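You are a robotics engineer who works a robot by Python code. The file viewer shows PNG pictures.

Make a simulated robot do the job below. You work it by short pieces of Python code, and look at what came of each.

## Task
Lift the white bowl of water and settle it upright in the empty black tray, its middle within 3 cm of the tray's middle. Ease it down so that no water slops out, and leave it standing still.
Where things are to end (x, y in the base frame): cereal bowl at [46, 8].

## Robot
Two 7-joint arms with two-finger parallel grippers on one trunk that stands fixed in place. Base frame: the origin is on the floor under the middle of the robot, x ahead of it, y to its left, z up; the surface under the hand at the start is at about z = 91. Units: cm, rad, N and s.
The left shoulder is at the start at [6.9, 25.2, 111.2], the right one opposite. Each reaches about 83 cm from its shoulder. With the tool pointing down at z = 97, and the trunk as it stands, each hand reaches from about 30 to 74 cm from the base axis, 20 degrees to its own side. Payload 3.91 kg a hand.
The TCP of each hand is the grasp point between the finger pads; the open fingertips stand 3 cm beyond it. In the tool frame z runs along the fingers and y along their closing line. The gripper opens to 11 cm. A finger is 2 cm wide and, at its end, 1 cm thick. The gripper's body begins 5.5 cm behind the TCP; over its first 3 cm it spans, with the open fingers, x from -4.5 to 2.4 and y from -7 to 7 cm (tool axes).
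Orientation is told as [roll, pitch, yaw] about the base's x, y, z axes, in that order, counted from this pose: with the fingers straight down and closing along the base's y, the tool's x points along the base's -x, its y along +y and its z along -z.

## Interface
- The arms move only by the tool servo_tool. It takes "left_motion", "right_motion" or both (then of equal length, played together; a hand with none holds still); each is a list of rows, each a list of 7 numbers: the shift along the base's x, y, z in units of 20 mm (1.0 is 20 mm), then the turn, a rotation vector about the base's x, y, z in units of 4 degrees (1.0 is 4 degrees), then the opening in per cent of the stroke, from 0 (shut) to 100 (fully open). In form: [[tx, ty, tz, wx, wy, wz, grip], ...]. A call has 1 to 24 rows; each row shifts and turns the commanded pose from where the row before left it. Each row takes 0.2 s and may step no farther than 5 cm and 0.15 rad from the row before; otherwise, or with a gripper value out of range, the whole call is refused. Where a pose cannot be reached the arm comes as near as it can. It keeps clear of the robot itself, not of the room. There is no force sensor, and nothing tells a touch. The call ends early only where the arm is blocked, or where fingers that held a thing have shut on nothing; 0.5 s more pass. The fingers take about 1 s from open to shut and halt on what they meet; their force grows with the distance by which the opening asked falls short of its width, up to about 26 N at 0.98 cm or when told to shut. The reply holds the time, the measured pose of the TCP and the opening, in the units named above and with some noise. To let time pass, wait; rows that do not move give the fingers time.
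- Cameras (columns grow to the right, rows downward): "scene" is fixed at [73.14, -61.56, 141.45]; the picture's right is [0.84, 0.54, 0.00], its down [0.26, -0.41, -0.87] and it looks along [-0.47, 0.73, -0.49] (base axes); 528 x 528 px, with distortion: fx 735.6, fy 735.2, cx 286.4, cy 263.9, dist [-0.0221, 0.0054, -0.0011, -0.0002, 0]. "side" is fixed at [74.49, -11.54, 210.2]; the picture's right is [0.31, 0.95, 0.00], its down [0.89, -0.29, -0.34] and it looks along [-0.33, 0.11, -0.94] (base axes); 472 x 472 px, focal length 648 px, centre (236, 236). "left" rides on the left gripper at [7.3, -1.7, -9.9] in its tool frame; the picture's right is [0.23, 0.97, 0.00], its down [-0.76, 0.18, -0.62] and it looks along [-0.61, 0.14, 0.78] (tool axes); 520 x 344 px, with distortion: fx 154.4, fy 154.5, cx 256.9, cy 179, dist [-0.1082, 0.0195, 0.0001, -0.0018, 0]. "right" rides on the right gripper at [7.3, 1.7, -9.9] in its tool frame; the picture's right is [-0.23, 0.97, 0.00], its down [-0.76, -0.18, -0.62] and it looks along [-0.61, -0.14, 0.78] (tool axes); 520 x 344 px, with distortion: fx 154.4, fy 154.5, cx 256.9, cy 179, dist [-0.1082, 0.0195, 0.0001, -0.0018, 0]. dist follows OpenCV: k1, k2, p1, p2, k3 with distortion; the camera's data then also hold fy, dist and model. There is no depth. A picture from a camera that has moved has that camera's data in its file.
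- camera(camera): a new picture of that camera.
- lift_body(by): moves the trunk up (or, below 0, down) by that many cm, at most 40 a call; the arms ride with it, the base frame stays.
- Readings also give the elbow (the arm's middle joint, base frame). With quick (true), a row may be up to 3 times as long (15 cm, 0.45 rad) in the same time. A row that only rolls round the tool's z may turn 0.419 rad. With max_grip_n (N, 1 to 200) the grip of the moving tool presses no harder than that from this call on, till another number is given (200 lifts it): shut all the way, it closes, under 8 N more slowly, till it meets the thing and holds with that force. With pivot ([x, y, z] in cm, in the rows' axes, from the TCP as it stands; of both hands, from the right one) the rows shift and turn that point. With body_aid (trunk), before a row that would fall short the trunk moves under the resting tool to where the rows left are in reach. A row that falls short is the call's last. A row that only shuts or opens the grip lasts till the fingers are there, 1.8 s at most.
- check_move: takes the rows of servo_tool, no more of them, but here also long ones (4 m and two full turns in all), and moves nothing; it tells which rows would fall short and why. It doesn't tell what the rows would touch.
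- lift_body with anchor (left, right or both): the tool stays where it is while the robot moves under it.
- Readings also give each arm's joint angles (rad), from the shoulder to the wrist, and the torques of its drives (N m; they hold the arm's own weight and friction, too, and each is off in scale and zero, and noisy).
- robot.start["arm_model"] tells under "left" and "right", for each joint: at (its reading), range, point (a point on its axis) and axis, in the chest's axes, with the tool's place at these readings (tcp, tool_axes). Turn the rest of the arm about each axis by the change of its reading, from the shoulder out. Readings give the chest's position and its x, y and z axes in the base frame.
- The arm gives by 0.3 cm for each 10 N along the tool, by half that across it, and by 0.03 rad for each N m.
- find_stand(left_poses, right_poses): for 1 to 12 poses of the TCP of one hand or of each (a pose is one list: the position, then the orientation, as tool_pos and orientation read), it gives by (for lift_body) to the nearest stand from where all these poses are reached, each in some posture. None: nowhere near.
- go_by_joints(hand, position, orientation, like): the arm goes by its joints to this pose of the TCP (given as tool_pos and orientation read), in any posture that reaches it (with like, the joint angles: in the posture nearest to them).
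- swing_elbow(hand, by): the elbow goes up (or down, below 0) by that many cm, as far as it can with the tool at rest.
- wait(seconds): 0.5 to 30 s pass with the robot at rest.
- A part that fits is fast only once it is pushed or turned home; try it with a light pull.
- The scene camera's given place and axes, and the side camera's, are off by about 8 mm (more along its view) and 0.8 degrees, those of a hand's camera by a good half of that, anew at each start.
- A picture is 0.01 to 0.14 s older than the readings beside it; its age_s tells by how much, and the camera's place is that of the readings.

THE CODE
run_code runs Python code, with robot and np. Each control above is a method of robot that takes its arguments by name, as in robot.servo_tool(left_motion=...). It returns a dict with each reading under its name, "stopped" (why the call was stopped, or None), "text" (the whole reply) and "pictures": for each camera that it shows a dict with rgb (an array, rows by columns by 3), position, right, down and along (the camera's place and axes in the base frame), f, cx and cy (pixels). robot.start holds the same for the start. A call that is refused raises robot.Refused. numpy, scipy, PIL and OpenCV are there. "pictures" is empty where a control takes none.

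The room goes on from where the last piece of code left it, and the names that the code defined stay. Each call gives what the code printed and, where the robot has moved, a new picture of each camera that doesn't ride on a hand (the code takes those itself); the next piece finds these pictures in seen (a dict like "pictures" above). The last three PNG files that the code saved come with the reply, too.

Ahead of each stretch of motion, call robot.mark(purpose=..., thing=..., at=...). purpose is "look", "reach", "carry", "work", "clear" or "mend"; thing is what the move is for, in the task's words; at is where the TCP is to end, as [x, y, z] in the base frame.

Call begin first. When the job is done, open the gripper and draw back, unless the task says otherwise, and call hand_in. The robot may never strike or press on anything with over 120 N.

Request:
begin()

```text
The code runs in /workdir/runs/start0.
clock: 0.0
left_tool_pos: [45.75, 12.4, 111.43]
left_orientation: [-0.002, -0.001, 0.002]
left_gripper_width: 11.01
left_joint angles: [2.321, 0.531, -1.299, 1.772, -1.269, 1.908, -1.819]
left_joint torques: [16.37, 0.12, 6.37, -0.44, -0.1, -0.06, 0.17]
left_elbow: [35.74, 39.74, 119.25]
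right_tool_pos: [42.04, -24.38, 109.78]
right_orientation: [-0.001, -0.002, -0.002]
right_gripper_width: 11.01
right_joint angles: [0.023, 2.393, 0.77, 2.012, 2.26, -1.37, 0.876]
right_joint torques: [12.11, 4.83, 5.36, -4.41, -0.01, -0.11, 0.01]
right_elbow: [20.71, -46.47, 132.82]
trunk travel left (down, up): [-37.6, 13.8]
chest position: [5.09, -0.0, 112.16]
chest axes: [[0.8758, 0.0, -0.4827], [0.0, 1.0, 0.0], [0.4827, 0.0, 0.8758]]
at 0 s; pictures: scene, side
```

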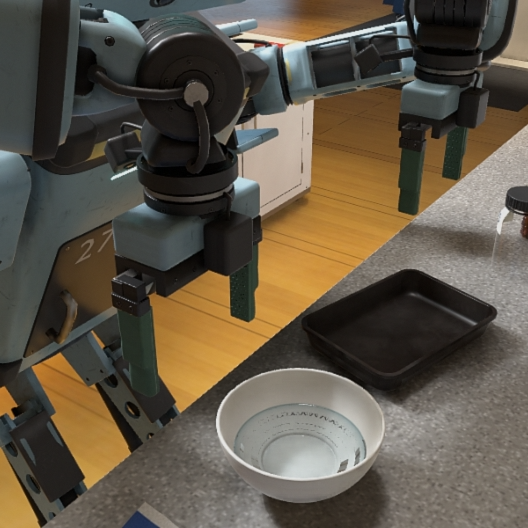

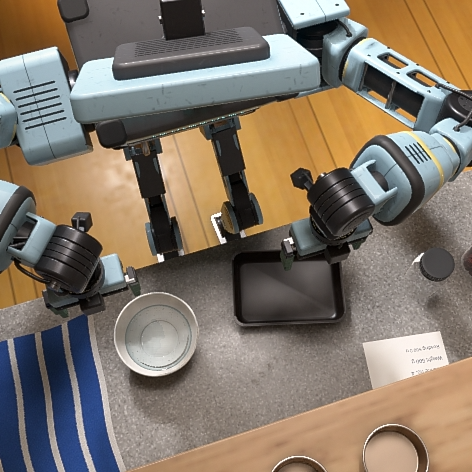

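```python
from PIL import Image
import cv2
print(robot.start.keys())
P={}
for c in ['scene','side','left','right']:
    r=robot.camera(camera=c)
    P[c]=r['pictures'][c]
    print(c,{k:(v if k!='rgb' else v.shape) for k,v in P[c].items()})
def sv(p,name,s=2,box=None):
    im=Image.fromarray(p['rgb'])
    if box: im=im.crop(box)
    im.resize((int(im.width*s),int(im.height*s)),Image.LANCZOS).save(name)
sv(P['left'],'l.png');sv(P['right'],'r.png');sv(P['scene'],'s.png',3,(190,230,528,528))
print(robot.start['arm_model'])
```

```text
dict_keys(['stopped', 'text', 'clock', 'left_tool_pos', 'left_orientation', 'left_gripper_width', 'left_joint angles', 'left_joint torques', 'left_elbow', 'right_tool_pos', 'right_orientation', 'right_gripper_width', 'right_joint angles', 'right_joint torques', 'right_elbow', 'trunk travel left (down, up)', 'chest position', 'chest axes', 'pictures', 'arm_model'])
scene {'position': array([ 73.14, -61.56, 141.45]), 'right': array([0.8402, 0.5424, 0.    ]), 'down': array([ 0.2632, -0.4077, -0.8744]), 'along': array([-0.4742,  0.7346, -0.4852]), 'f': 735.6, 'cx': 286.4, 'cy': 263.9, 'fy': 735.2, 'dist': array([-0.0221,  0.0054, -0.0011, -0.0002,  0.    ]), 'model': 'radial', 'age_s': 0.097, 'rgb': (528, 528, 3)}
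side {'position': array([ 74.49, -11.54, 210.2 ]), 'right': array([0.3077, 0.9515, 0.    ]), 'down': array([ 0.8936, -0.289 , -0.3436]), 'along': array([-0.3269,  0.1057, -0.9391]), 'f': 648.4, 'cx': 236.0, 'cy': 236.0, 'age_s': 0.091, 'rgb': (472, 472, 3)}
left {'position': array([ 38.5 ,  10.85, 121.27]), 'right': array([-2.300e-01,  9.732e-01,  9.000e-04]), 'down': array([0.7618, 0.1794, 0.6225]), 'along': array([ 0.6057,  0.144 , -0.7825]), 'f': 154.4, 'cx': 256.9, 'cy': 179.0, 'fy': 154.5, 'dist': array([-1.082e-01,  1.950e-02,  1.000e-04, -1.800e-03,  0.000e+00]), 'model': 'radial', 'age_s': 0.095, 'rgb': (344, 520, 3)}
right {'position': array([ 34.79, -22.74, 119.82]), 'right': array([2.274e-01, 9.738e-01, 9.000e-04]), 'down': array([ 0.7598, -0.1781,  0.6252]), 'along': array([ 0.609 , -0.1415, -0.7805]), 'f': 154.4, 'cx': 256.9, 'cy': 179.0, 'fy': 154.5, 'dist': array([-1.082e-01,  1.950e-02,  1.000e-04, -1.800e-03,  0.000e+00]), 'model': 'radial', 'age_s': 0.086, 'rgb': (344, 520, 3)}
{'left': {'at': [2.32059, 0.5311, -1.29783, 1.77081, -1.26798, 1.90782, -1.81881], 'range': [[-1.15192, 2.96706], [-0.40143, 2.56563], [-2.56563, 2.56563], [0.03491, 2.51327], [-2.86234, 2.86234], [-2.00713, 2.00713], [-3.00197, 3.00197]], 'point': [[2.0, 18.2, 0.0], [2.0, 25.2, 0.0], [8.3, 30.26, 5.87], [23.52, 39.56, 21.14], [25.92, 31.57, 27.14], [26.84, 12.47, 35.55], [29.5, 12.47, 30.73]], 'axis': [[0.0, -1.0, 0.0], [-0.6815, 0.0, 0.7318], [-0.631, -0.5065, -0.5876], [0.7562, -0.2325, -0.6117], [-0.0444, 0.9144, -0.4024], [0.8486, 0.247, 0.4678], [-0.4828, 0.0003, 0.8757]], 'slides': [False, False, False, False, False, False, False], 'tcp': [36.01, 12.46, 18.91], 'tool_axes': [[-0.8757, -0.0015, -0.4828], [-0.0012, 1.0, -0.001], [0.4828, -0.0003, -0.8757]]}, 'right': {'at':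 [0.02339, 2.39302, 0.76969, 2.01289, 2.2609, -1.36939, 0.8765], 'range': [[-1.15192, 2.96706], [-0.40143, 2.56563], [-2.56563, 2.56563], [0.03491, 2.51327], [-2.86234, 2.86234], [-2.00713, 2.00713], [-3.00197, 3.00197]], 'point': [[2.0, -18.2, 0.0], [2.0, -25.2, 0.0], [1.83, -31.99, 7.31], [3.55, -46.32, 25.85], [10.77, -40.12, 29.74], [24.26, -24.41, 32.45], [26.93, -24.4, 27.64]], 'axis': [[0.0, -1.0, 0.0], [-0.9997, 0.0, -0.0233], [-0.0171, -0.6805, 0.7325], [-0.7072, 0.5261, 0.4723], [0.6462, 0.7521, 0.1297], [0.6715, -0.6411, 0.3716], [0.4845, 0.0005, -0.8748]], 'slides': [False, False, False, False, False, False, False], 'tcp': [33.47, -24.4, 15.83], 'tool_axes': [[-0.8748, 0.0015, -0.4845], [0.0011, 1.0, 0.0012], [0.4845, 0.0005, -0.8748]]}}
at 0 s; pictures: l.png, r.png, s.png
```

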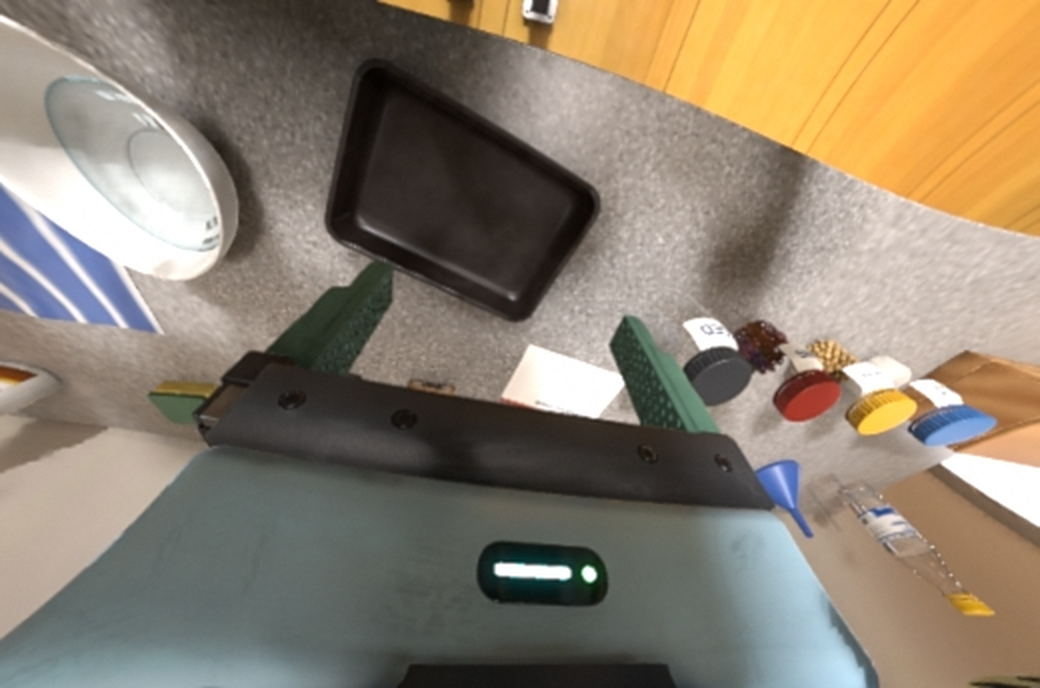

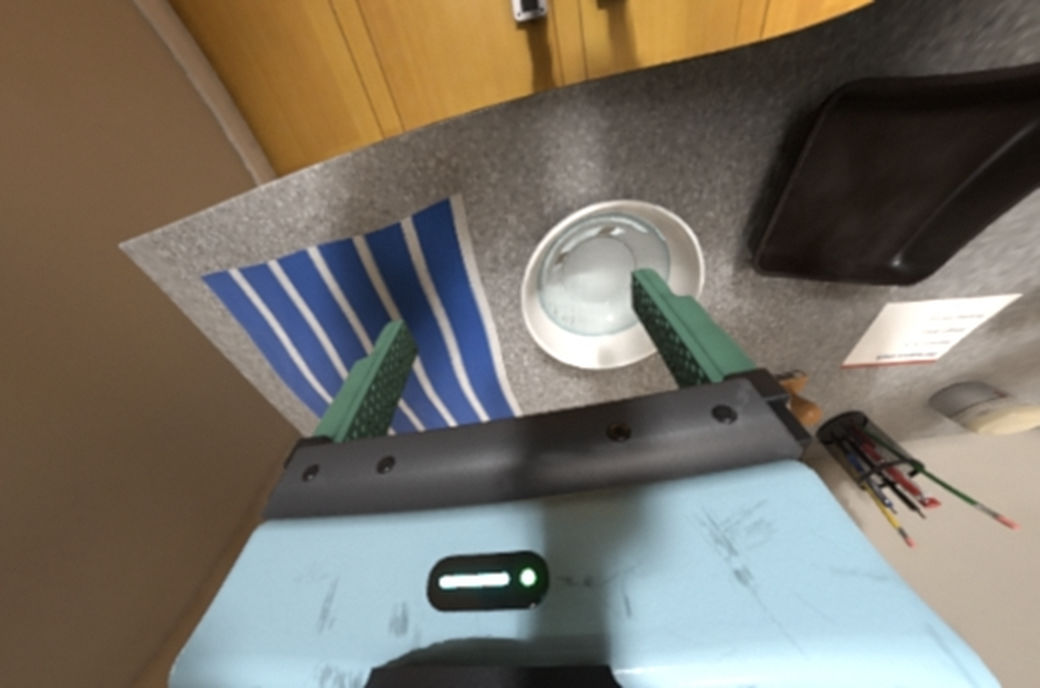

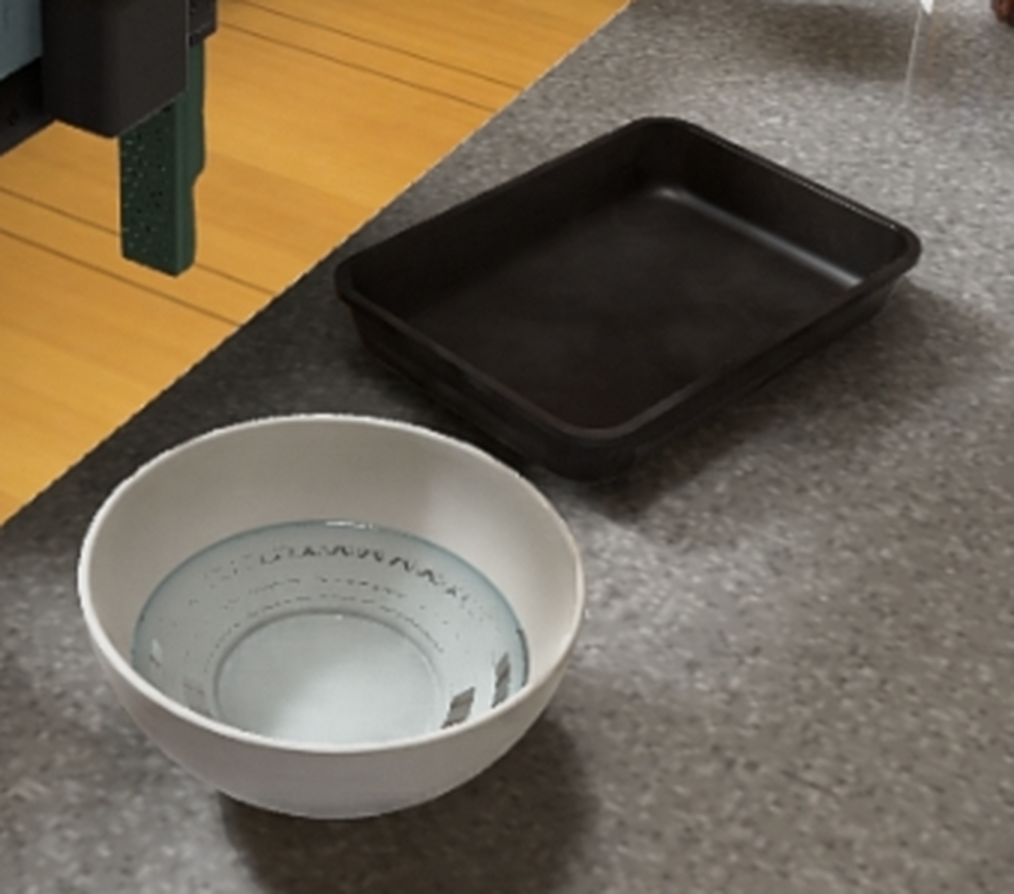

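```python
sv(P['side'],'sd.png',4,(100,235,360,395))
sv(P['right'],'r.png',8,(250,90,370,195))
sv(P['side'],'n.png',6,(355,320,460,400))
```

```text
at 0 s; pictures: sd.png, r.png, n.png
```

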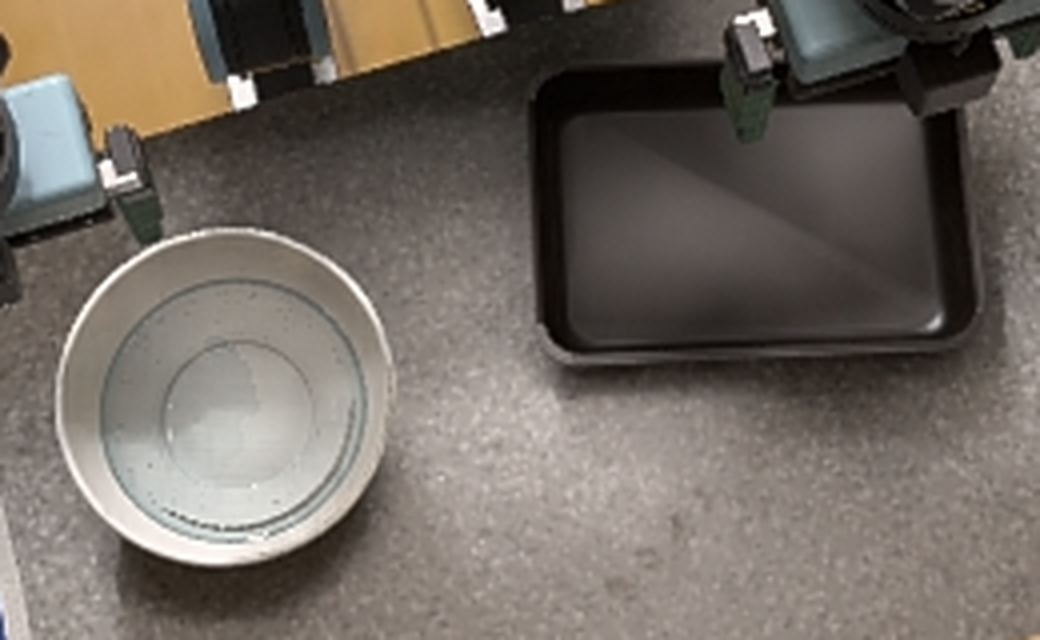

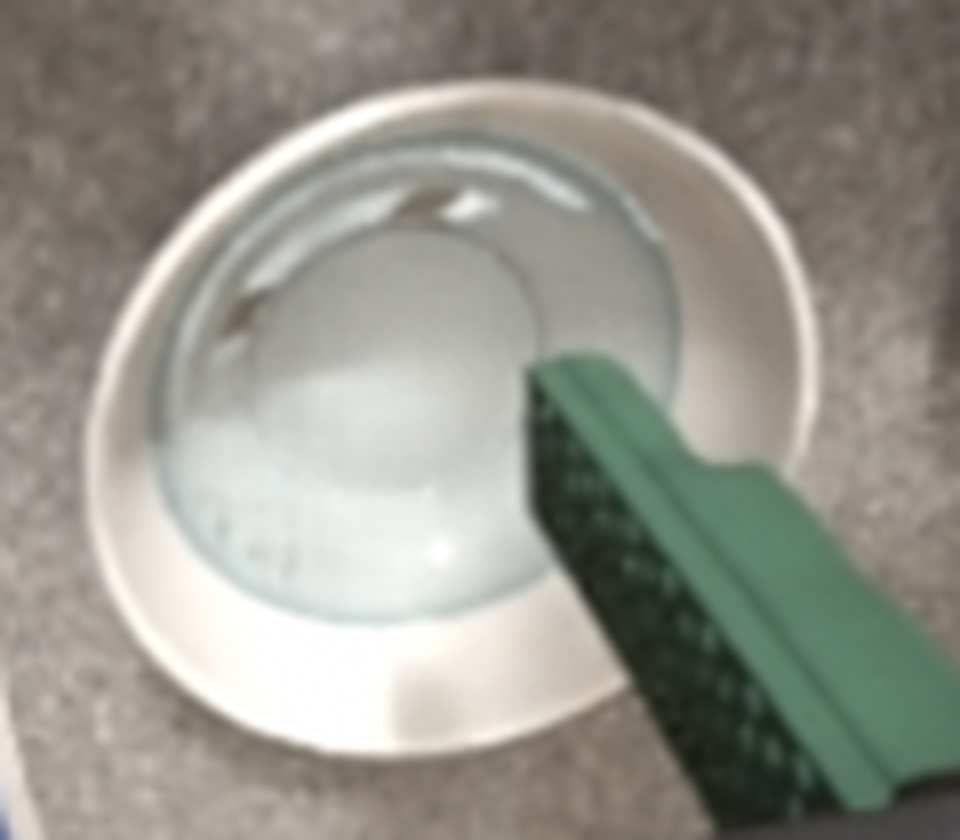

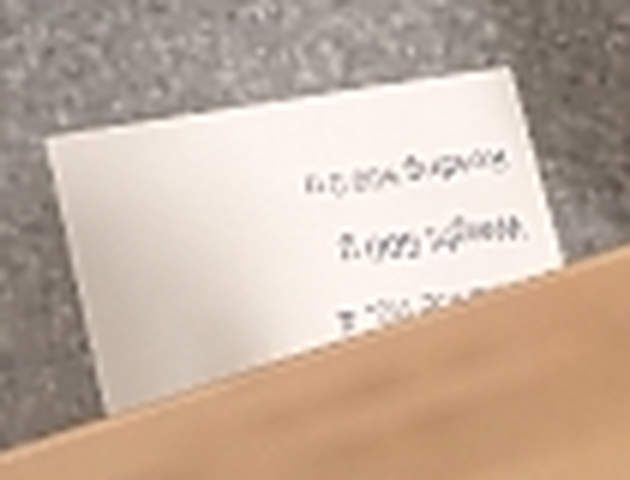

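```python
from scipy.optimize import least_squares
from scipy.spatial.transform import Rotation as Rot
from scipy import ndimage as ndi
def K(p): return np.array([[p['f'],0,p['cx']],[0,p.get('fy',p['f']),p['cy']],[0,0,1.]])
def D(p): return np.array(p.get('dist',np.zeros(5)),float)
def RC(p): return np.array([p['right'],p['down'],p['along']])
def proj(p,X):
    X=np.atleast_2d(np.array(X,float)); c=(X-p['position'])@RC(p).T
    return cv2.projectPoints(c,np.zeros(3),np.zeros(3),K(p),D(p))[0].reshape(-1,2)
def ray(p,uv):
    uv=np.atleast_2d(np.array(uv,float))
    n=cv2.undistortPointsIter(uv.reshape(-1,1,2),K(p),D(p),None,None,(3,100,1e-9)).reshape(-1,2)
    d=np.c_[n,np.ones(len(n))]@RC(p)
    return d/np.linalg.norm(d,axis=1)[:,None]
def onz(p,uv,z):
    d=ray(p,uv); return p['position']+d*((z-p['position'][2])/d[:,2])[:,None]
def uncrop(pts,s,o): return (np.array(pts,float)+.5)/s-.5+np.array(o)
rim={'scene':uncrop([(79,575),(104,501),(200,434),(320,413),(440,434),(540,492),(586,590),(562,660),(480,724),(330,755),(200,730),(110,660)],3,(190,230)),
'side':uncrop([(56,400),(100,282),(225,227),(330,263),(394,390),(345,513),(225,566),(110,522)],4,(100,235)),
'right':uncrop([(85,470),(135,300),(280,140),(490,78),(700,130),(800,260),(820,370),(600,700),(400,757),(200,700),(110,585)],8,(250,90)),
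'left':uncrop([(238,200),(215,145),(150,97),(60,47),(225,252),(180,279),(100,255),(20,202)],2,(0,0))}
def fitc(X):
    A=np.c_[2*X[:,:2],np.ones(len(X))];b=(X[:,:2]**2).sum(1)
    s=np.linalg.lstsq(A,b,rcond=None)[0];r=np.sqrt(s[2]+s[0]**2+s[1]**2)
    return np.round([s[0],s[1],r,np.std(np.linalg.norm(X[:,:2]-s[:2],axis=1))],2)
for z in [96,97,98,99,100]:
    print(z,{c:fitc(onz(P[c],rim[c],z)).tolist() for c in rim})
wat={'scene':uncrop([(133,650),(165,580),(240,535),(330,519),(430,541),(500,590),(529,660)],3,(190,230)),
'side':uncrop([(100,410),(140,318),(235,279),(330,318),(367,410),(330,503),(235,544),(140,505)],4,(100,235)),
'right':uncrop([(150,420),(200,265),(310,165),(450,128),(600,170),(683,310),(550,570),(370,624),(220,565)],8,(250,90))}
for z in [93,94,95,96]:
    print('w',z,{c:fitc(onz(P[c],wat[c],z)).tolist() for c in wat})
# table features
def tri(obs):
    A=np.zeros((3,3));b=np.zeros(3);L=[]
    for p,uv in obs:
        d=ray(p,uv)[0];M=np.eye(3)-np.outer(d,d);A+=M;b+=M@p['position'];L.append((M,p['position']))
    X=np.linalg.solve(A,b);return np.round(X,2),[round(float(np.linalg.norm(M@(X-o))),2) for M,o in L]
print('card',tri([(P['side'],uncrop((47,139),6,(355,320))),(P['left'],uncrop((530,346),2,(0,0))),(P['right'],uncrop((889,303),2,(0,0)))]))
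print('card2',tri([(P['side'],uncrop((510,68),6,(355,320))),(P['left'],uncrop((627,378),2,(0,0))),(P['right'],uncrop((1022,294),2,(0,0)))]))
print('cloth',tri([(P['side'],(92,313)),(P['right'],uncrop((460,194),2,(0,0))),(P['scene'],(146,503))]))
```

```text
96 {'scene': [45.76, -16.87, 7.79, 0.08], 'side': [47.78, -17.9, 7.56, 0.09], 'right': [48.76, -17.21, 8.02, 0.06], 'left': [48.02, -18.99, 8.62, 0.68]}
97 {'scene': [46.36, -17.85, 7.62, 0.08], 'side': [48.01, -17.84, 7.49, 0.09], 'right': [48.18, -17.44, 7.68, 0.06], 'left': [47.64, -17.81, 8.28, 0.66]}
98 {'scene': [46.96, -18.84, 7.45, 0.07], 'side': [48.24, -17.79, 7.43, 0.09], 'right': [47.59, -17.67, 7.35, 0.06], 'left': [47.27, -16.63, 7.94, 0.63]}
99 {'scene': [47.57, -19.82, 7.28, 0.07], 'side': [48.48, -17.73, 7.36, 0.09], 'right': [47.0, -17.9, 7.01, 0.05], 'left': [46.89, -15.45, 7.6, 0.6]}
100 {'scene': [48.17, -20.8, 7.11, 0.07], 'side': [48.71, -17.67, 7.3, 0.09], 'right': [46.42, -18.13, 6.67, 0.05], 'left': [46.51, -14.27, 7.25, 0.57]}
w 93 {'scene': [45.96, -17.15, 6.19, 0.03], 'side': [47.94, -17.86, 6.08, 0.08], 'right': [48.52, -17.24, 6.26, 0.03]}
w 94 {'scene': [46.52, -18.07, 6.06, 0.03], 'side': [48.17, -17.81, 6.03, 0.08], 'right': [48.01, -17.44, 6.03, 0.03]}
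w 95 {'scene': [47.08, -18.98, 5.93, 0.03], 'side': [48.39, -17.75, 5.97, 0.08], 'right': [47.5, -17.65, 5.8, 0.03]}
w 96 {'scene': [47.64, -19.9, 5.8, 0.03], 'side': [48.62, -17.7, 5.92, 0.08], 'right': [46.99, -17.85, 5.56, 0.03]}
card (array([59.79, 17.94, 90.68]), [0.39, 0.05, 0.43])
card2 (array([62.11, 32.43, 90.51]), [0.37, 0.14, 0.46])
cloth (array([ 38.47, -28.74,  91.14]), [0.87, 0.41, 1.14])
at 0 s; pictures: none, as the robot has not moved
```

```python
def avg(c,n=6):
    ps=[robot.camera(camera=c)['pictures'][c] for i in range(n)]
    p=dict(ps[0]);p['rgb']=np.mean([q['rgb'] for q in ps],0).astype(np.uint8)
    for k in ['position','right','down','along']: p[k]=np.mean([q[k] for q in ps],0)
    return p
A0={c:avg(c) for c in ['scene','side','left','right']}
def gam(p,g=0.6):
    q=dict(p);q['rgb']=(255*(p['rgb']/255.)**g).astype(np.uint8);return q
sv(A0['scene'],'a.png',6,(205,355,395,515))
sv(gam(A0['scene']),'b.png',5,(290,255,510,405))
sv(gam(A0['left']),'c.png',4,(0,0,310,175))
```

```text
at 0 s; pictures: a.png, b.png, c.png
```

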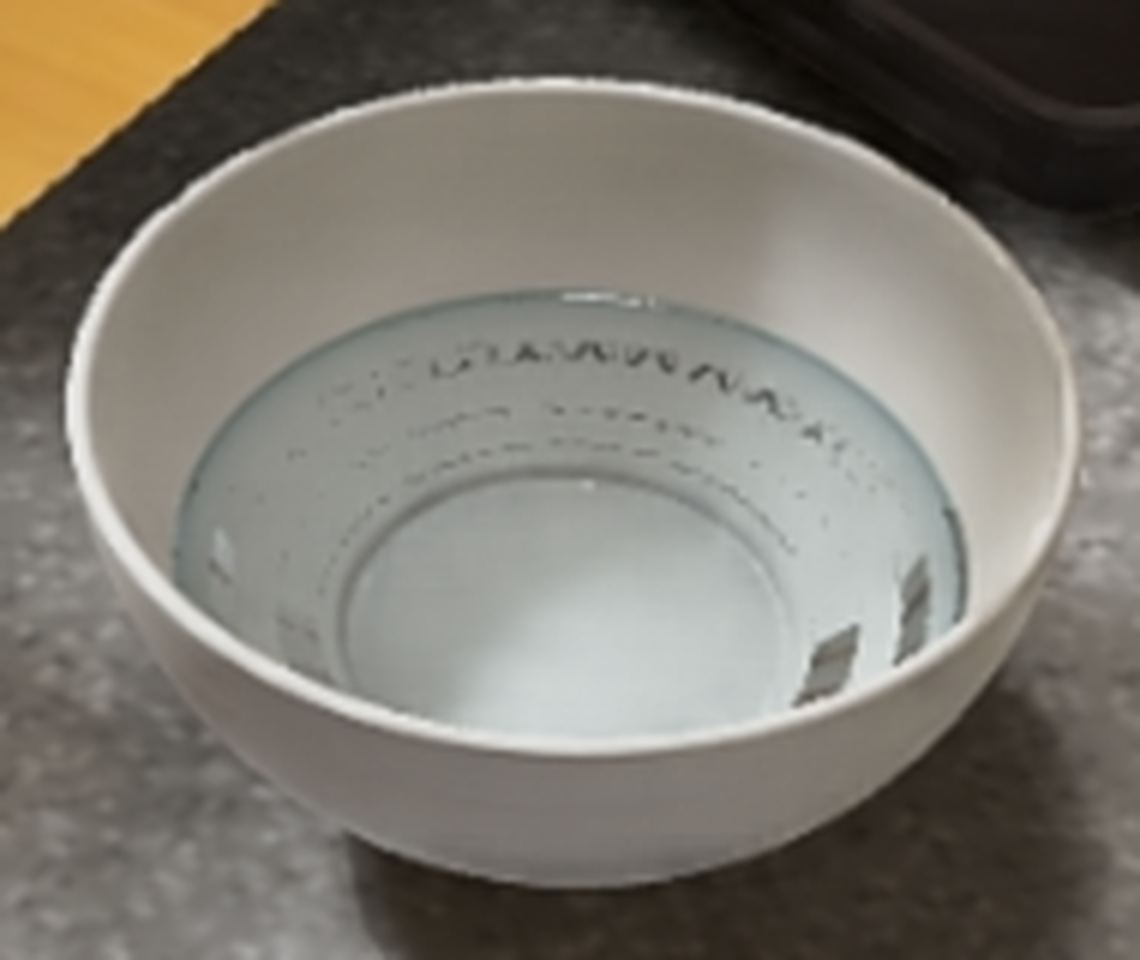

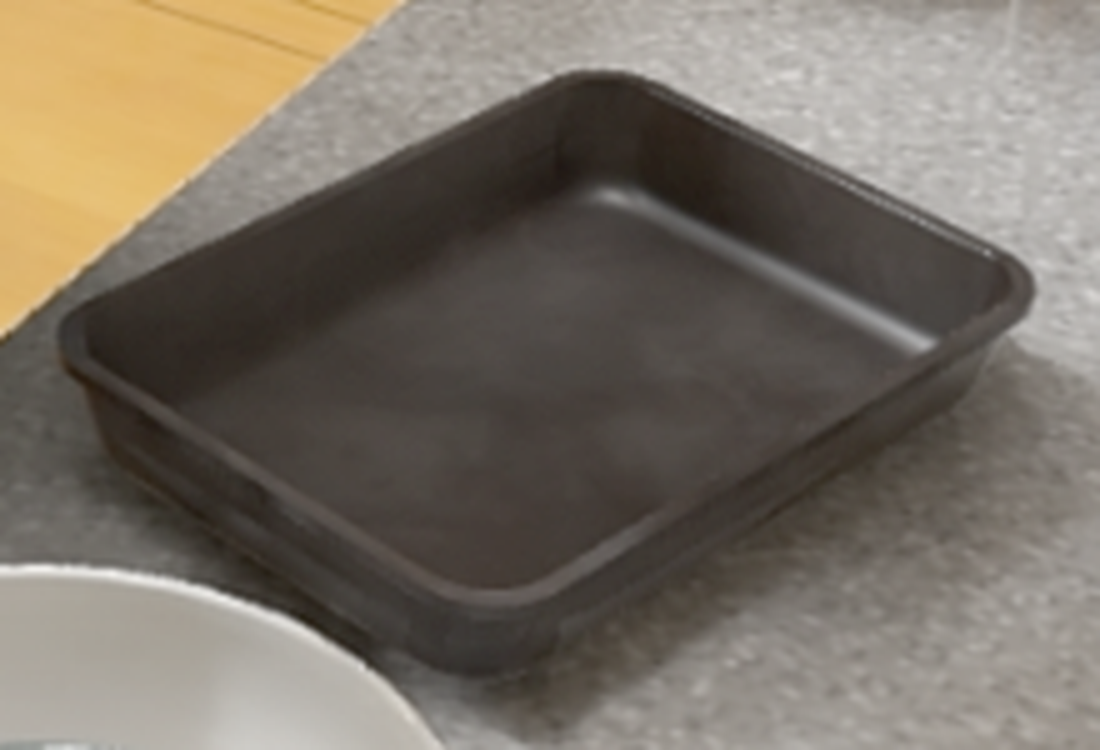

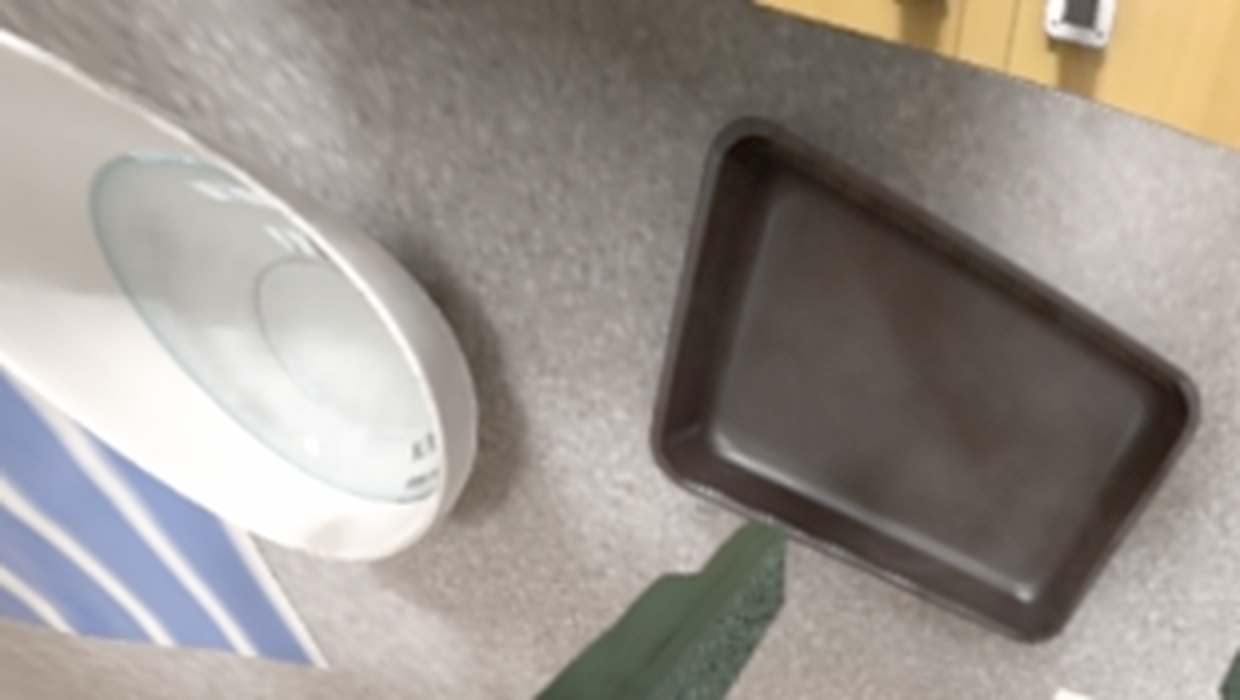

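```python
rim['left']=uncrop([(10,31),(130,103),(260,185),(360,282),(420,370),(447,460),(430,527),(360,560),(280,543),(150,473),(20,368)],4,(0,0))
rim['scene']=uncrop([(66,410),(100,288),(200,181),(350,108),(560,75),(750,104),(900,166),(1020,270),(1083,420),(1045,567),(900,693),(740,741),(580,757),(400,734),(250,675),(120,563)],6,(205,355))
wat['scene']=uncrop([(174,545),(200,470),(300,362),(420,308),(560,288),(720,311),(850,375),(940,480),(970,580)],6,(205,355))
wat['left']=uncrop([(130,152),(89,200),(105,265),(160,360),(240,440),(320,487),(400,503)],4,(0,0))
tray={'scene':uncrop([(130,282),(300,198),(500,98),(595,68),(700,103),(850,176),(980,240),(1035,285),(960,353),(800,446),(620,560),(500,607),(380,557),(250,474),(130,400),(58,335)],5,(290,255)),
'left':uncrop([(750,116),(850,173),(1000,258),(1150,354),(1199,410),(1150,503),(1090,596),(1035,642),(950,612),(820,554),(720,508),(651,440),(667,350),(695,215)],4,(0,0)),
'side':uncrop([(600,63),(700,61),(528,130),(533,280),(545,350),(620,364),(750,360),(900,354),(970,335),(980,260),(968,150),(540,76)],4,(100,235))}
pts={'c1':{'side':uncrop((47,139),6,(355,320)),'left':uncrop((530,346),2,(0,0)),'right':uncrop((889,303),2,(0,0))},
'c2':{'side':uncrop((510,68),6,(355,320)),'left':uncrop((627,378),2,(0,0)),'right':uncrop((1022,294),2,(0,0))}}
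cams=['scene','side','left','right']
def adj(p,d):
    q=dict(p);R=RC(p);q['position']=p['position']+d[:3]@R
    R2=Rot.from_rotvec(d[3:]).as_matrix()@R
    q['right'],q['down'],q['along']=R2;return q
def sdrr(X,cx,cy,th,a,b,r):
    d=X[:,:2]-[cx,cy];u=d@[np.sin(th),np.cos(th)];v=d@[np.cos(th),-np.sin(th)]
    q=np.c_[abs(u)-a+r,abs(v)-b+r]
    return np.linalg.norm(np.maximum(q,0),axis=1)+np.minimum(q.max(1),0)-r
def res(x):
    b=x[:6];t=x[6:13];zt=x[13];c=x[14:18].reshape(2,2);dd=x[18:].reshape(4,6);out=[]
    for i,n in enumerate(cams):
        p=adj(A0[n],dd[i]);s=1 if i<2 else .55
        out+=list(dd[i,:3]/(np.array([.45,.45,.7])*s))+list(dd[i,3:]/(.009*s))
        out+=list((np.linalg.norm(onz(p,rim[n],b[2])[:,:2]-b[:2],axis=1)-b[3])/.08)
        out+=list((np.linalg.norm(onz(p,wat[n],b[4])[:,:2]-b[:2],axis=1)-b[5])/.08)
        if n in tray: out+=list(sdrr(onz(p,tray[n],t[6]),*t[:6])/.1)
        for j,k in enumerate(pts):
            if n in pts[k]: out+=list((proj(p,[*c[j],zt])[0]-pts[k][n])/.8)
    out.append((zt-91)/.4)
    return np.array(out)
x0=np.r_[47.7,-17.7,97.5,7.5,94,6,46,8,.3,10,7,1.5,94,91,59.8,18,62,32.4,np.zeros(24)]
S=least_squares(res,x0);x=S.x;sd=np.sqrt(np.diag(np.linalg.inv(S.jac.T@S.jac)))
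np.set_printoptions(precision=3,suppress=True,linewidth=150)
print(np.std(S.fun));print('bowl',x[:6],sd[:6]);print('tray',x[6:13],sd[6:13]);print('zt',x[13],sd[13]);print(x[18:].reshape(4,6))
DD=dict(zip(cams,x[18:].reshape(4,6)))
# outer profile from silhouette
ps=adj(A0['scene'],DD['scene'])
sil=uncrop([(130,600),(190,690),(260,765),(340,825),(450,870),(580,888),(700,872),(800,833),(900,765),(980,685),(1040,590)],6,(205,355))
pl=adj(A0['left'],DD['left'])
sil2=uncrop([(380,247),(430,298),(465,365),(478,430),(465,490)],4,(0,0))
for z in np.arange(97.5,90.4,-.5):
    r1=np.linalg.norm(onz(ps,sil,z)[:,:2]-x[:2],axis=1);r2=np.linalg.norm(onz(pl,sil2,z)[:,:2]-x[:2],axis=1)
    print(z,r1[:6].min().round(2),r1[5:].min().round(2),r2.min().round(2))
inn=uncrop([(88,410),(1062,420)],6,(205,355));print(np.linalg.norm(onz(ps,inn,x[2])[:,:2]-x[:2],axis=1))
bs=uncrop([(340,630),(380,540),(470,487),(570,472),(680,497),(760,560),(790,640)],6,(205,355))
for z in [91,91.5,92]: print(z,fitc(onz(ps,bs,z)))
```

```text
1.0792238127401028
bowl [ 47.567 -17.621  97.661   7.439  94.672   5.935] [0.203 0.179 0.226 0.039 0.238 0.035]
tray [45.615  7.77   0.264 10.284  7.252  2.067 94.16 ] [0.217 0.203 0.005 0.059 0.044 0.104 0.241]
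zt 91.01054670370952 0.2706127959223166
[[ 0.435 -0.013  0.87  -0.    -0.007  0.016]
 [-0.17  -0.012  0.238 -0.006 -0.     0.003]
 [-0.093  0.142 -0.072 -0.005 -0.004 -0.002]
 [-0.069 -0.125 -0.119 -0.001  0.001 -0.004]]
97.5 7.62 7.52 8.15
97.0 7.38 7.35 7.84
96.5 7.16 7.21 7.56
96.0 6.98 7.07 7.3
95.5 6.8 6.85 7.07
95.0 6.55 6.62 6.86
94.5 6.32 6.32 6.55
94.0 6.01 6.04 6.18
93.5 5.7 5.67 5.75
93.0 5.27 5.27 5.33
92.5 4.81 4.81 4.91
92.0 4.34 4.34 4.49
91.5 3.88 3.88 4.07
91.0 3.42 3.42 3.66
90.5 2.95 2.95 3.25
[7.154 7.111]
91 [ 46.51 -15.91   3.55   0.02]
91.5 [ 46.78 -16.36   3.52   0.02]
92 [ 47.04 -16.81   3.48   0.02]
at 0 s; pictures: none, as the robot has not moved
```

```python
def Rof(o): return Rot.from_euler('xyz',o)
def mj(t): return 10*t**3-15*t**4+6*t**5
def rows_from(poses,grips):
    out=[]
    for (p0,R0),(p1,R1),g in zip(poses[:-1],poses[1:],grips):
        out.append([*map(float,(p1-p0)/2),*map(float,np.degrees((R1*R0.inv()).as_rotvec())/4),float(g)])
    return out
def bez(C,s):
    C=[np.array(c,float) for c in C]
    while len(C)>1: C=[(1-s)*a+s*b for a,b in zip(C[:-1],C[1:])]
    return C[0]
def path(C,R0,R1,n,g0,g1,ease=mj):
    rv=(R1*R0.inv()).as_rotvec();s=ease(np.linspace(0,1,n+1))
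    return rows_from([(bez(C,k),Rot.from_rotvec(rv*k)*R0) for k in s],g0+(g1-g0)*s[1:])
B=np.array([47.57,-17.62]);az=0.2;tl=np.radians(20)
u=np.array([np.sin(az),np.cos(az),0]);Rg=Rof([-tl,0,-az]);zt_=Rg.apply([0,0,-1])
G=np.r_[B,97.7]+u*7.3;PG=G-zt_*6
print(G,PG,'tip',G+3*zt_)
st=robot.start;p0=np.array(st['left_tool_pos']);R0=Rof(st['left_orientation'])
T=np.array([45.8,7.9]);GT=G+np.r_[T-B,0.3]
ps_=[(p0,R0),(PG,Rg),(G,Rg),(G+[0,0,6],Rg),(GT+[0,0,6],Rg),(GT,Rg),(GT-zt_*10,Rg)]
print(robot.check_move(left_motion=rows_from(ps_,[36,36,0,0,0,30]))['text'])
```

```text
[ 49.02  -10.466  97.7  ] [ 49.428  -8.454 103.338] tip [ 48.816 -11.471  94.881]
every row is in reach
at 0 s; pictures: scene, side
```

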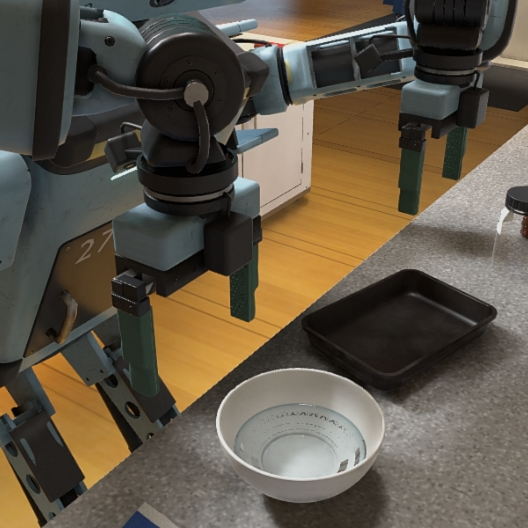

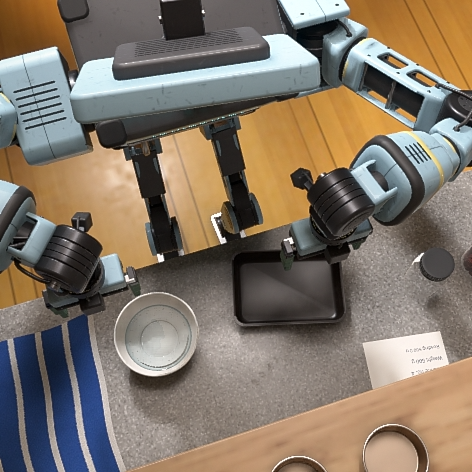

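```python
robot.mark(purpose="reach",thing="white bowl of water",at=[float(v) for v in G])
r=robot.servo_tool(left_motion=path([p0,p0+[1,-9,-1],PG-zt_*5,PG],R0,Rg,12,100,36))
print(r['text'])
A1={c:avg(c,4) for c in ['left','right','scene']}
def over(p,name,s,box,C=None,extra=[]):
    im=Image.fromarray(p['rgb']).crop(box);im=np.array(im.resize((int(im.width*s),int(im.height*s)),Image.LANCZOS))
    X=[]
    if C is not None:
        a=np.linspace(0,2*np.pi,60);X+=list(np.c_[C[0]+C[3]*np.cos(a),C[1]+C[3]*np.sin(a),np.full(60,C[2])])
    X+=list(extra)
    for q in proj(p,X):
        q=(q-box[:2]+.5)*s-.5;cv2.circle(im,(int(round(q[0])),int(round(q[1]))),2,(255,0,0),-1)
    Image.fromarray(im).save(name)
def tips(r):
    p=np.array(r['left_tool_pos']);R=Rof(r['left_orientation']);w=r['left_gripper_width']/2
    return [p+R.apply([a,b*w,-3]) for a in(-1,1) for b in (-1,1)]
over(adj(A1['left'],DD['left']),'l.png',4,(110,40,350,240),x[:4],tips(r))
over(adj(A1['right'],DD['right']),'r.png',4,(240,60,460,260),x[:4],tips(r))
over(adj(A1['scene'],DD['scene']),'s.png',3,(190,230,528,528),x[:4],tips(r))
```

```text
clock: 2.9
left_tool_pos: [49.51, -8.5, 103.28]
left_orientation: [-0.344, 0.002, -0.207]
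left_gripper_width: 3.94
left_joint angles: [2.183, 0.117, -1.414, 1.407, -1.335, 1.447, -2.037]
left_joint torques: [19.05, 1.97, 7.16, 0.65, 0.06, -0.25, 0.18]
left_elbow: [40.16, 26.04, 115.35]
right_tool_pos: [42.05, -24.37, 109.79]
right_orientation: [-0.001, -0.002, -0.002]
right_gripper_width: 11.01
right_joint angles: [0.023, 2.393, 0.77, 2.012, 2.26, -1.37, 0.876]
right_joint torques: [11.97, 5.34, 5.42, -4.65, 0.0, -0.11, 0.01]
right_elbow: [20.71, -46.47, 132.82]
left joints allow a turn about the tool's z of: [0.873, -5.585]
trunk travel left (down, up): [-37.6, 13.8]
chest position: [5.09, 0.01, 112.16]
chest axes: [[0.8758, 0.0, -0.4827], [0.0, 1.0, -0.0001], [0.4827, 0.0, 0.8758]]
at 3 s; pictures: scene, side, l.png, r.png, s.png
```

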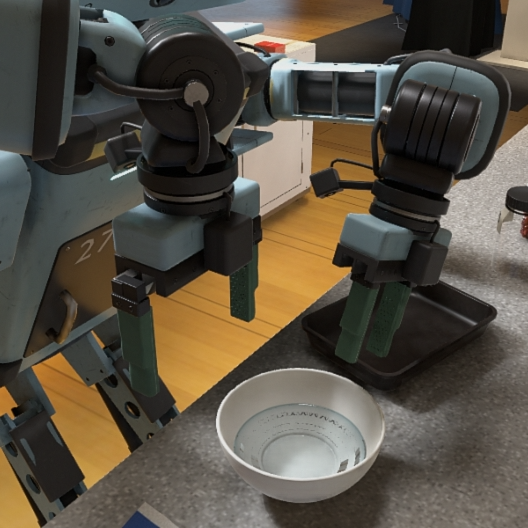

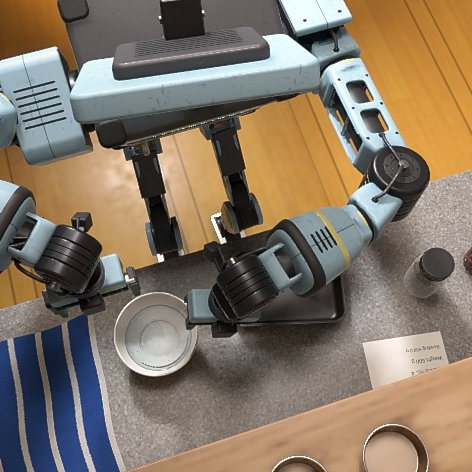

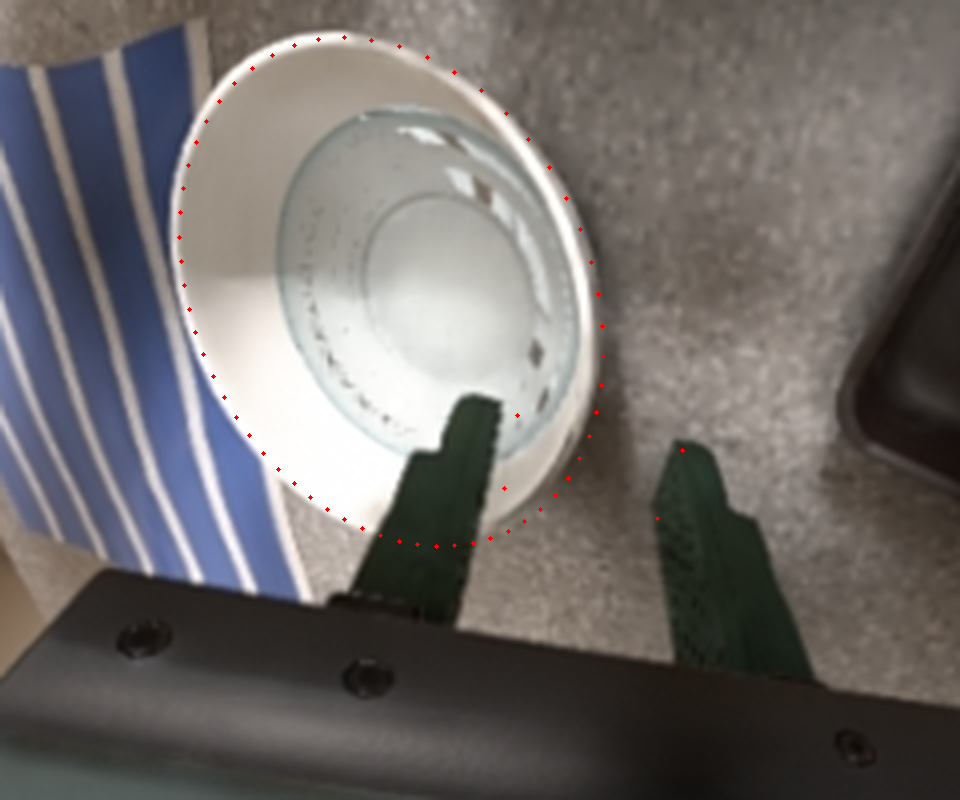

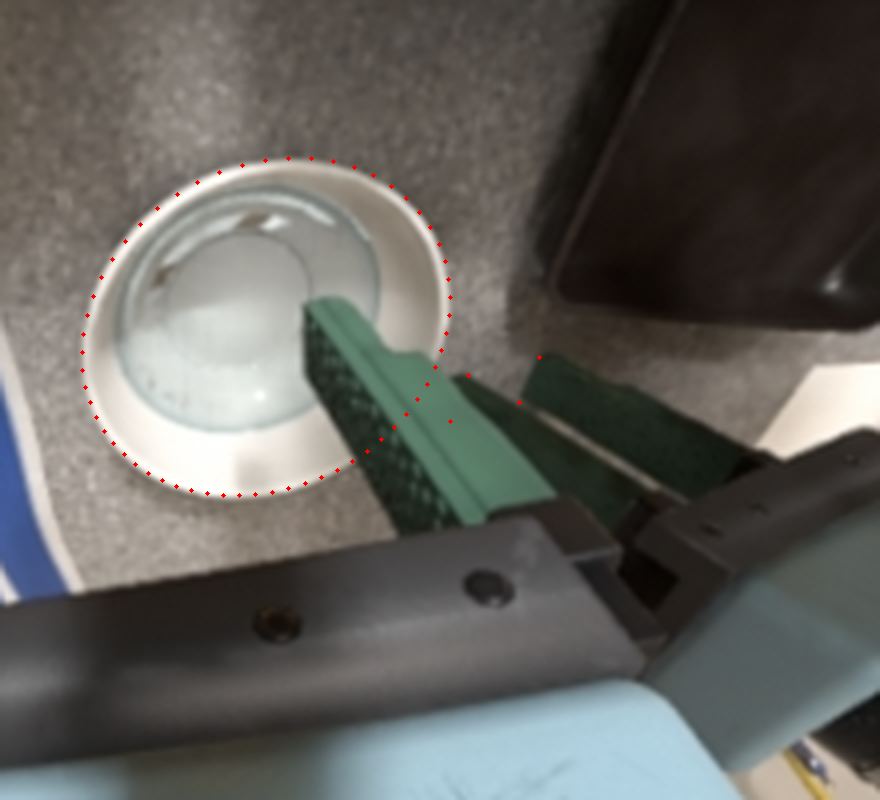

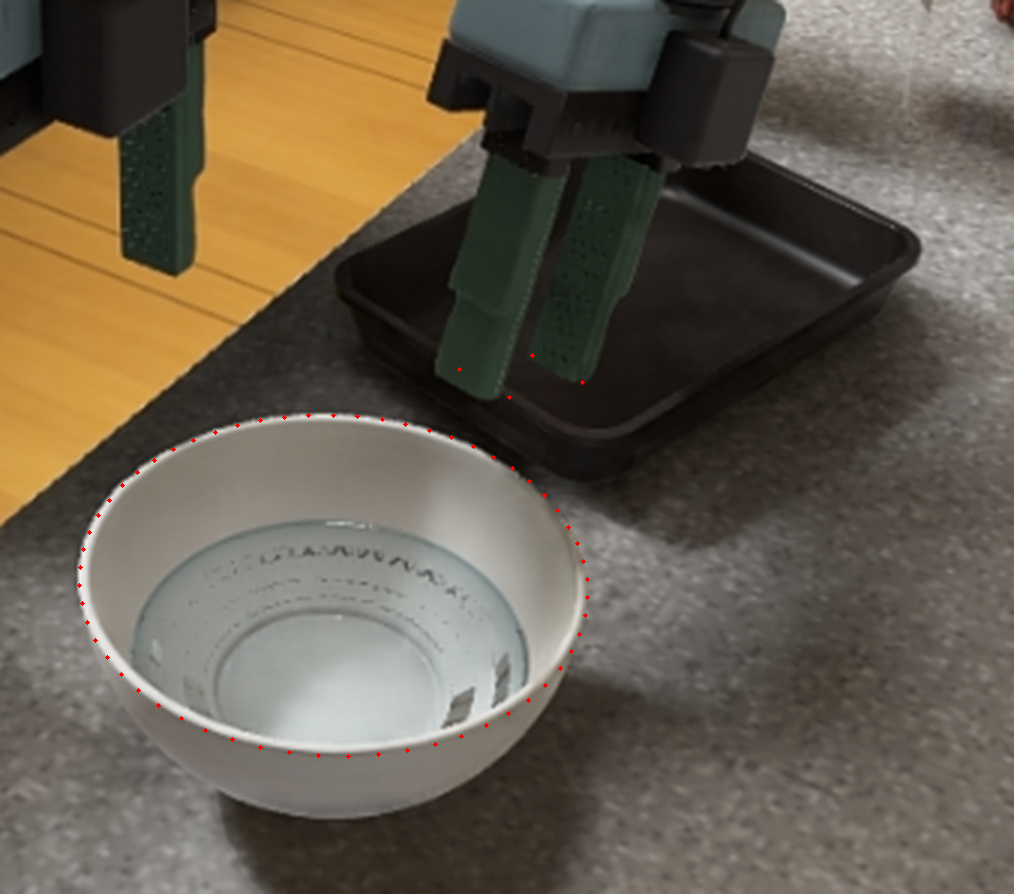

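```python
def edge(p,C,rng=4,Rm=None):
    a=np.linspace(0,2*np.pi,72,endpoint=False);g=p['rgb'].astype(float)[...,0];out=[]
    e=np.c_[np.cos(a),np.sin(a),0*a]
    if Rm is not None: e=Rm.apply(e)
    U=proj(p,C[:3]+C[3]*e);t=np.roll(U,-1,0)-np.roll(U,1,0);n=np.c_[t[:,1],-t[:,0]];n/=np.linalg.norm(n,axis=1)[:,None]
    n*=np.sign((n*(U-U.mean(0))).sum(1))[:,None]
    s=np.arange(-rng,rng+.01,.2)
    for q,m in zip(U,n):
        L=q+s[:,None]*m;v=ndi.map_coordinates(g,[L[:,1],L[:,0]],order=3);d=np.gradient(v)*5;i=d.argmin()
        if d[i]<-20 and 2<i<len(s)-3 and v.max()>170: out.append(L[i])
    return np.array(out)
e1=edge(adj(A1['left'],DD['left']),x[:4]);print(len(e1))
for c in cams:
    e=edge(adj(A0[c],DD[c]),x[:4],2.4);print(c,len(e))
    if c!='left' and len(e)>30: rim[c]=e[::3]
tp=tips(r) # (a=-1,b=-1),(a=-1,b=1),(1,-1),(1,1)
tipobs=[('left',tp[0],uncrop((502,399),4,(110,40))),('left',tp[1],uncrop((676,439),4,(110,40))),('left',tp[3],uncrop((653,507),4,(110,40))),
('scene',tp[1],uncrop((531,357),3,(190,230))),('scene',tp[3],uncrop((582,384),3,(190,230))),
('right',tp[1],uncrop((541,351),4,(240,60))),('right',tp[3],uncrop((521,398),4,(240,60)))]
def res2(x):
    dd=dict(zip(cams,x[18:].reshape(4,6)));b=x[:6]
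    o=list(res(x));p=adj(A1['left'],dd['left'])
    o+=list((np.linalg.norm(onz(p,e1[::2],b[2])[:,:2]-b[:2],axis=1)-b[3])/.08)
    for c,X,uv in tipobs: o+=list((proj(adj(A1[c],dd[c]),X)[0]-uv)/1.2)
    return np.array(o)
S2=least_squares(res2,x,loss='soft_l1');x2=S2.x
print(np.std(S2.fun),S2.fun[-14:]);print('bowl',x2[:6]);print('tray',x2[6:13]);print('zt',x2[13]);print(x2[18:].reshape(4,6))
```

```text
56
scene 65
side 70
left 48
right 62
1.1448588905521386 [ 1.69   1.248 -0.212  0.388 -0.455  0.462 -0.87   0.156 -1.579  0.027 -0.83   0.639 -0.786  0.009]
bowl [ 47.659 -17.711  97.845   7.492  94.709   5.981]
tray [45.736  7.855  0.266 10.327  7.294  2.012 94.238]
zt 90.98620176926127
[[ 0.654 -0.36  -0.014  0.002 -0.004  0.014]
 [-0.012 -0.018 -0.578 -0.006  0.     0.004]
 [ 0.151  0.421 -0.045 -0.009  0.001  0.001]
 [-0.094  0.056 -0.389 -0.     0.004 -0.003]]
at 3 s; pictures: none, as the robot has not moved
```

```python
x=x2;DD=dict(zip(cams,x[18:].reshape(4,6)));B=x[:2].copy()
G=np.r_[B,97.8]+u*7.33
def cur(r): return np.array(r['left_tool_pos']),Rof(r['left_orientation'])
p,R=cur(r)
robot.mark(purpose="reach",thing="white bowl of water",at=[float(v) for v in G])
rows=path([p,G],R,Rg,7,36,22)+[[0,0,0,0,0,0,g] for g in (13,6,0,0)]
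r=robot.servo_tool(left_motion=rows)
print(r['text']);rG=r
A2={c:avg(c,4) for c in ['left','right','scene']}
over(adj(A2['left'],DD['left']),'l.png',3,(50,20,350,260),x[:4],tips(r))
over(adj(A2['scene'],DD['scene']),'s.png',3,(190,230,528,528),x[:4],tips(r))
```

```text
clock: 6.4
left_tool_pos: [49.1, -10.37, 97.74]
left_orientation: [-0.344, -0.001, -0.198]
left_gripper_width: 1.14
left_joint angles: [2.101, 0.082, -1.473, 1.415, -1.417, 1.361, -2.011]
left_joint torques: [21.11, 0.88, 9.07, 0.84, 0.37, -0.77, 0.18]
left_elbow: [40.35, 24.85, 112.49]
right_tool_pos: [42.08, -24.39, 109.78]
right_orientation: [-0.001, -0.002, -0.002]
right_gripper_width: 11.01
right_joint angles: [0.024, 2.393, 0.77, 2.012, 2.26, -1.37, 0.876]
right_joint torques: [11.92, 5.14, 5.44, -4.52, 0.03, -0.11, -0.01]
right_elbow: [20.71, -46.47, 132.82]
left joints allow a turn about the tool's z of: [0.873, -5.585]
trunk travel left (down, up): [-37.6, 13.8]
chest position: [5.12, -0.01, 112.15]
chest axes: [[0.8756, 0.0001, -0.483], [0.0, 1.0, 0.0001], [0.483, -0.0001, 0.8756]]
at 6 s; pictures: scene, side, l.png, s.png
```

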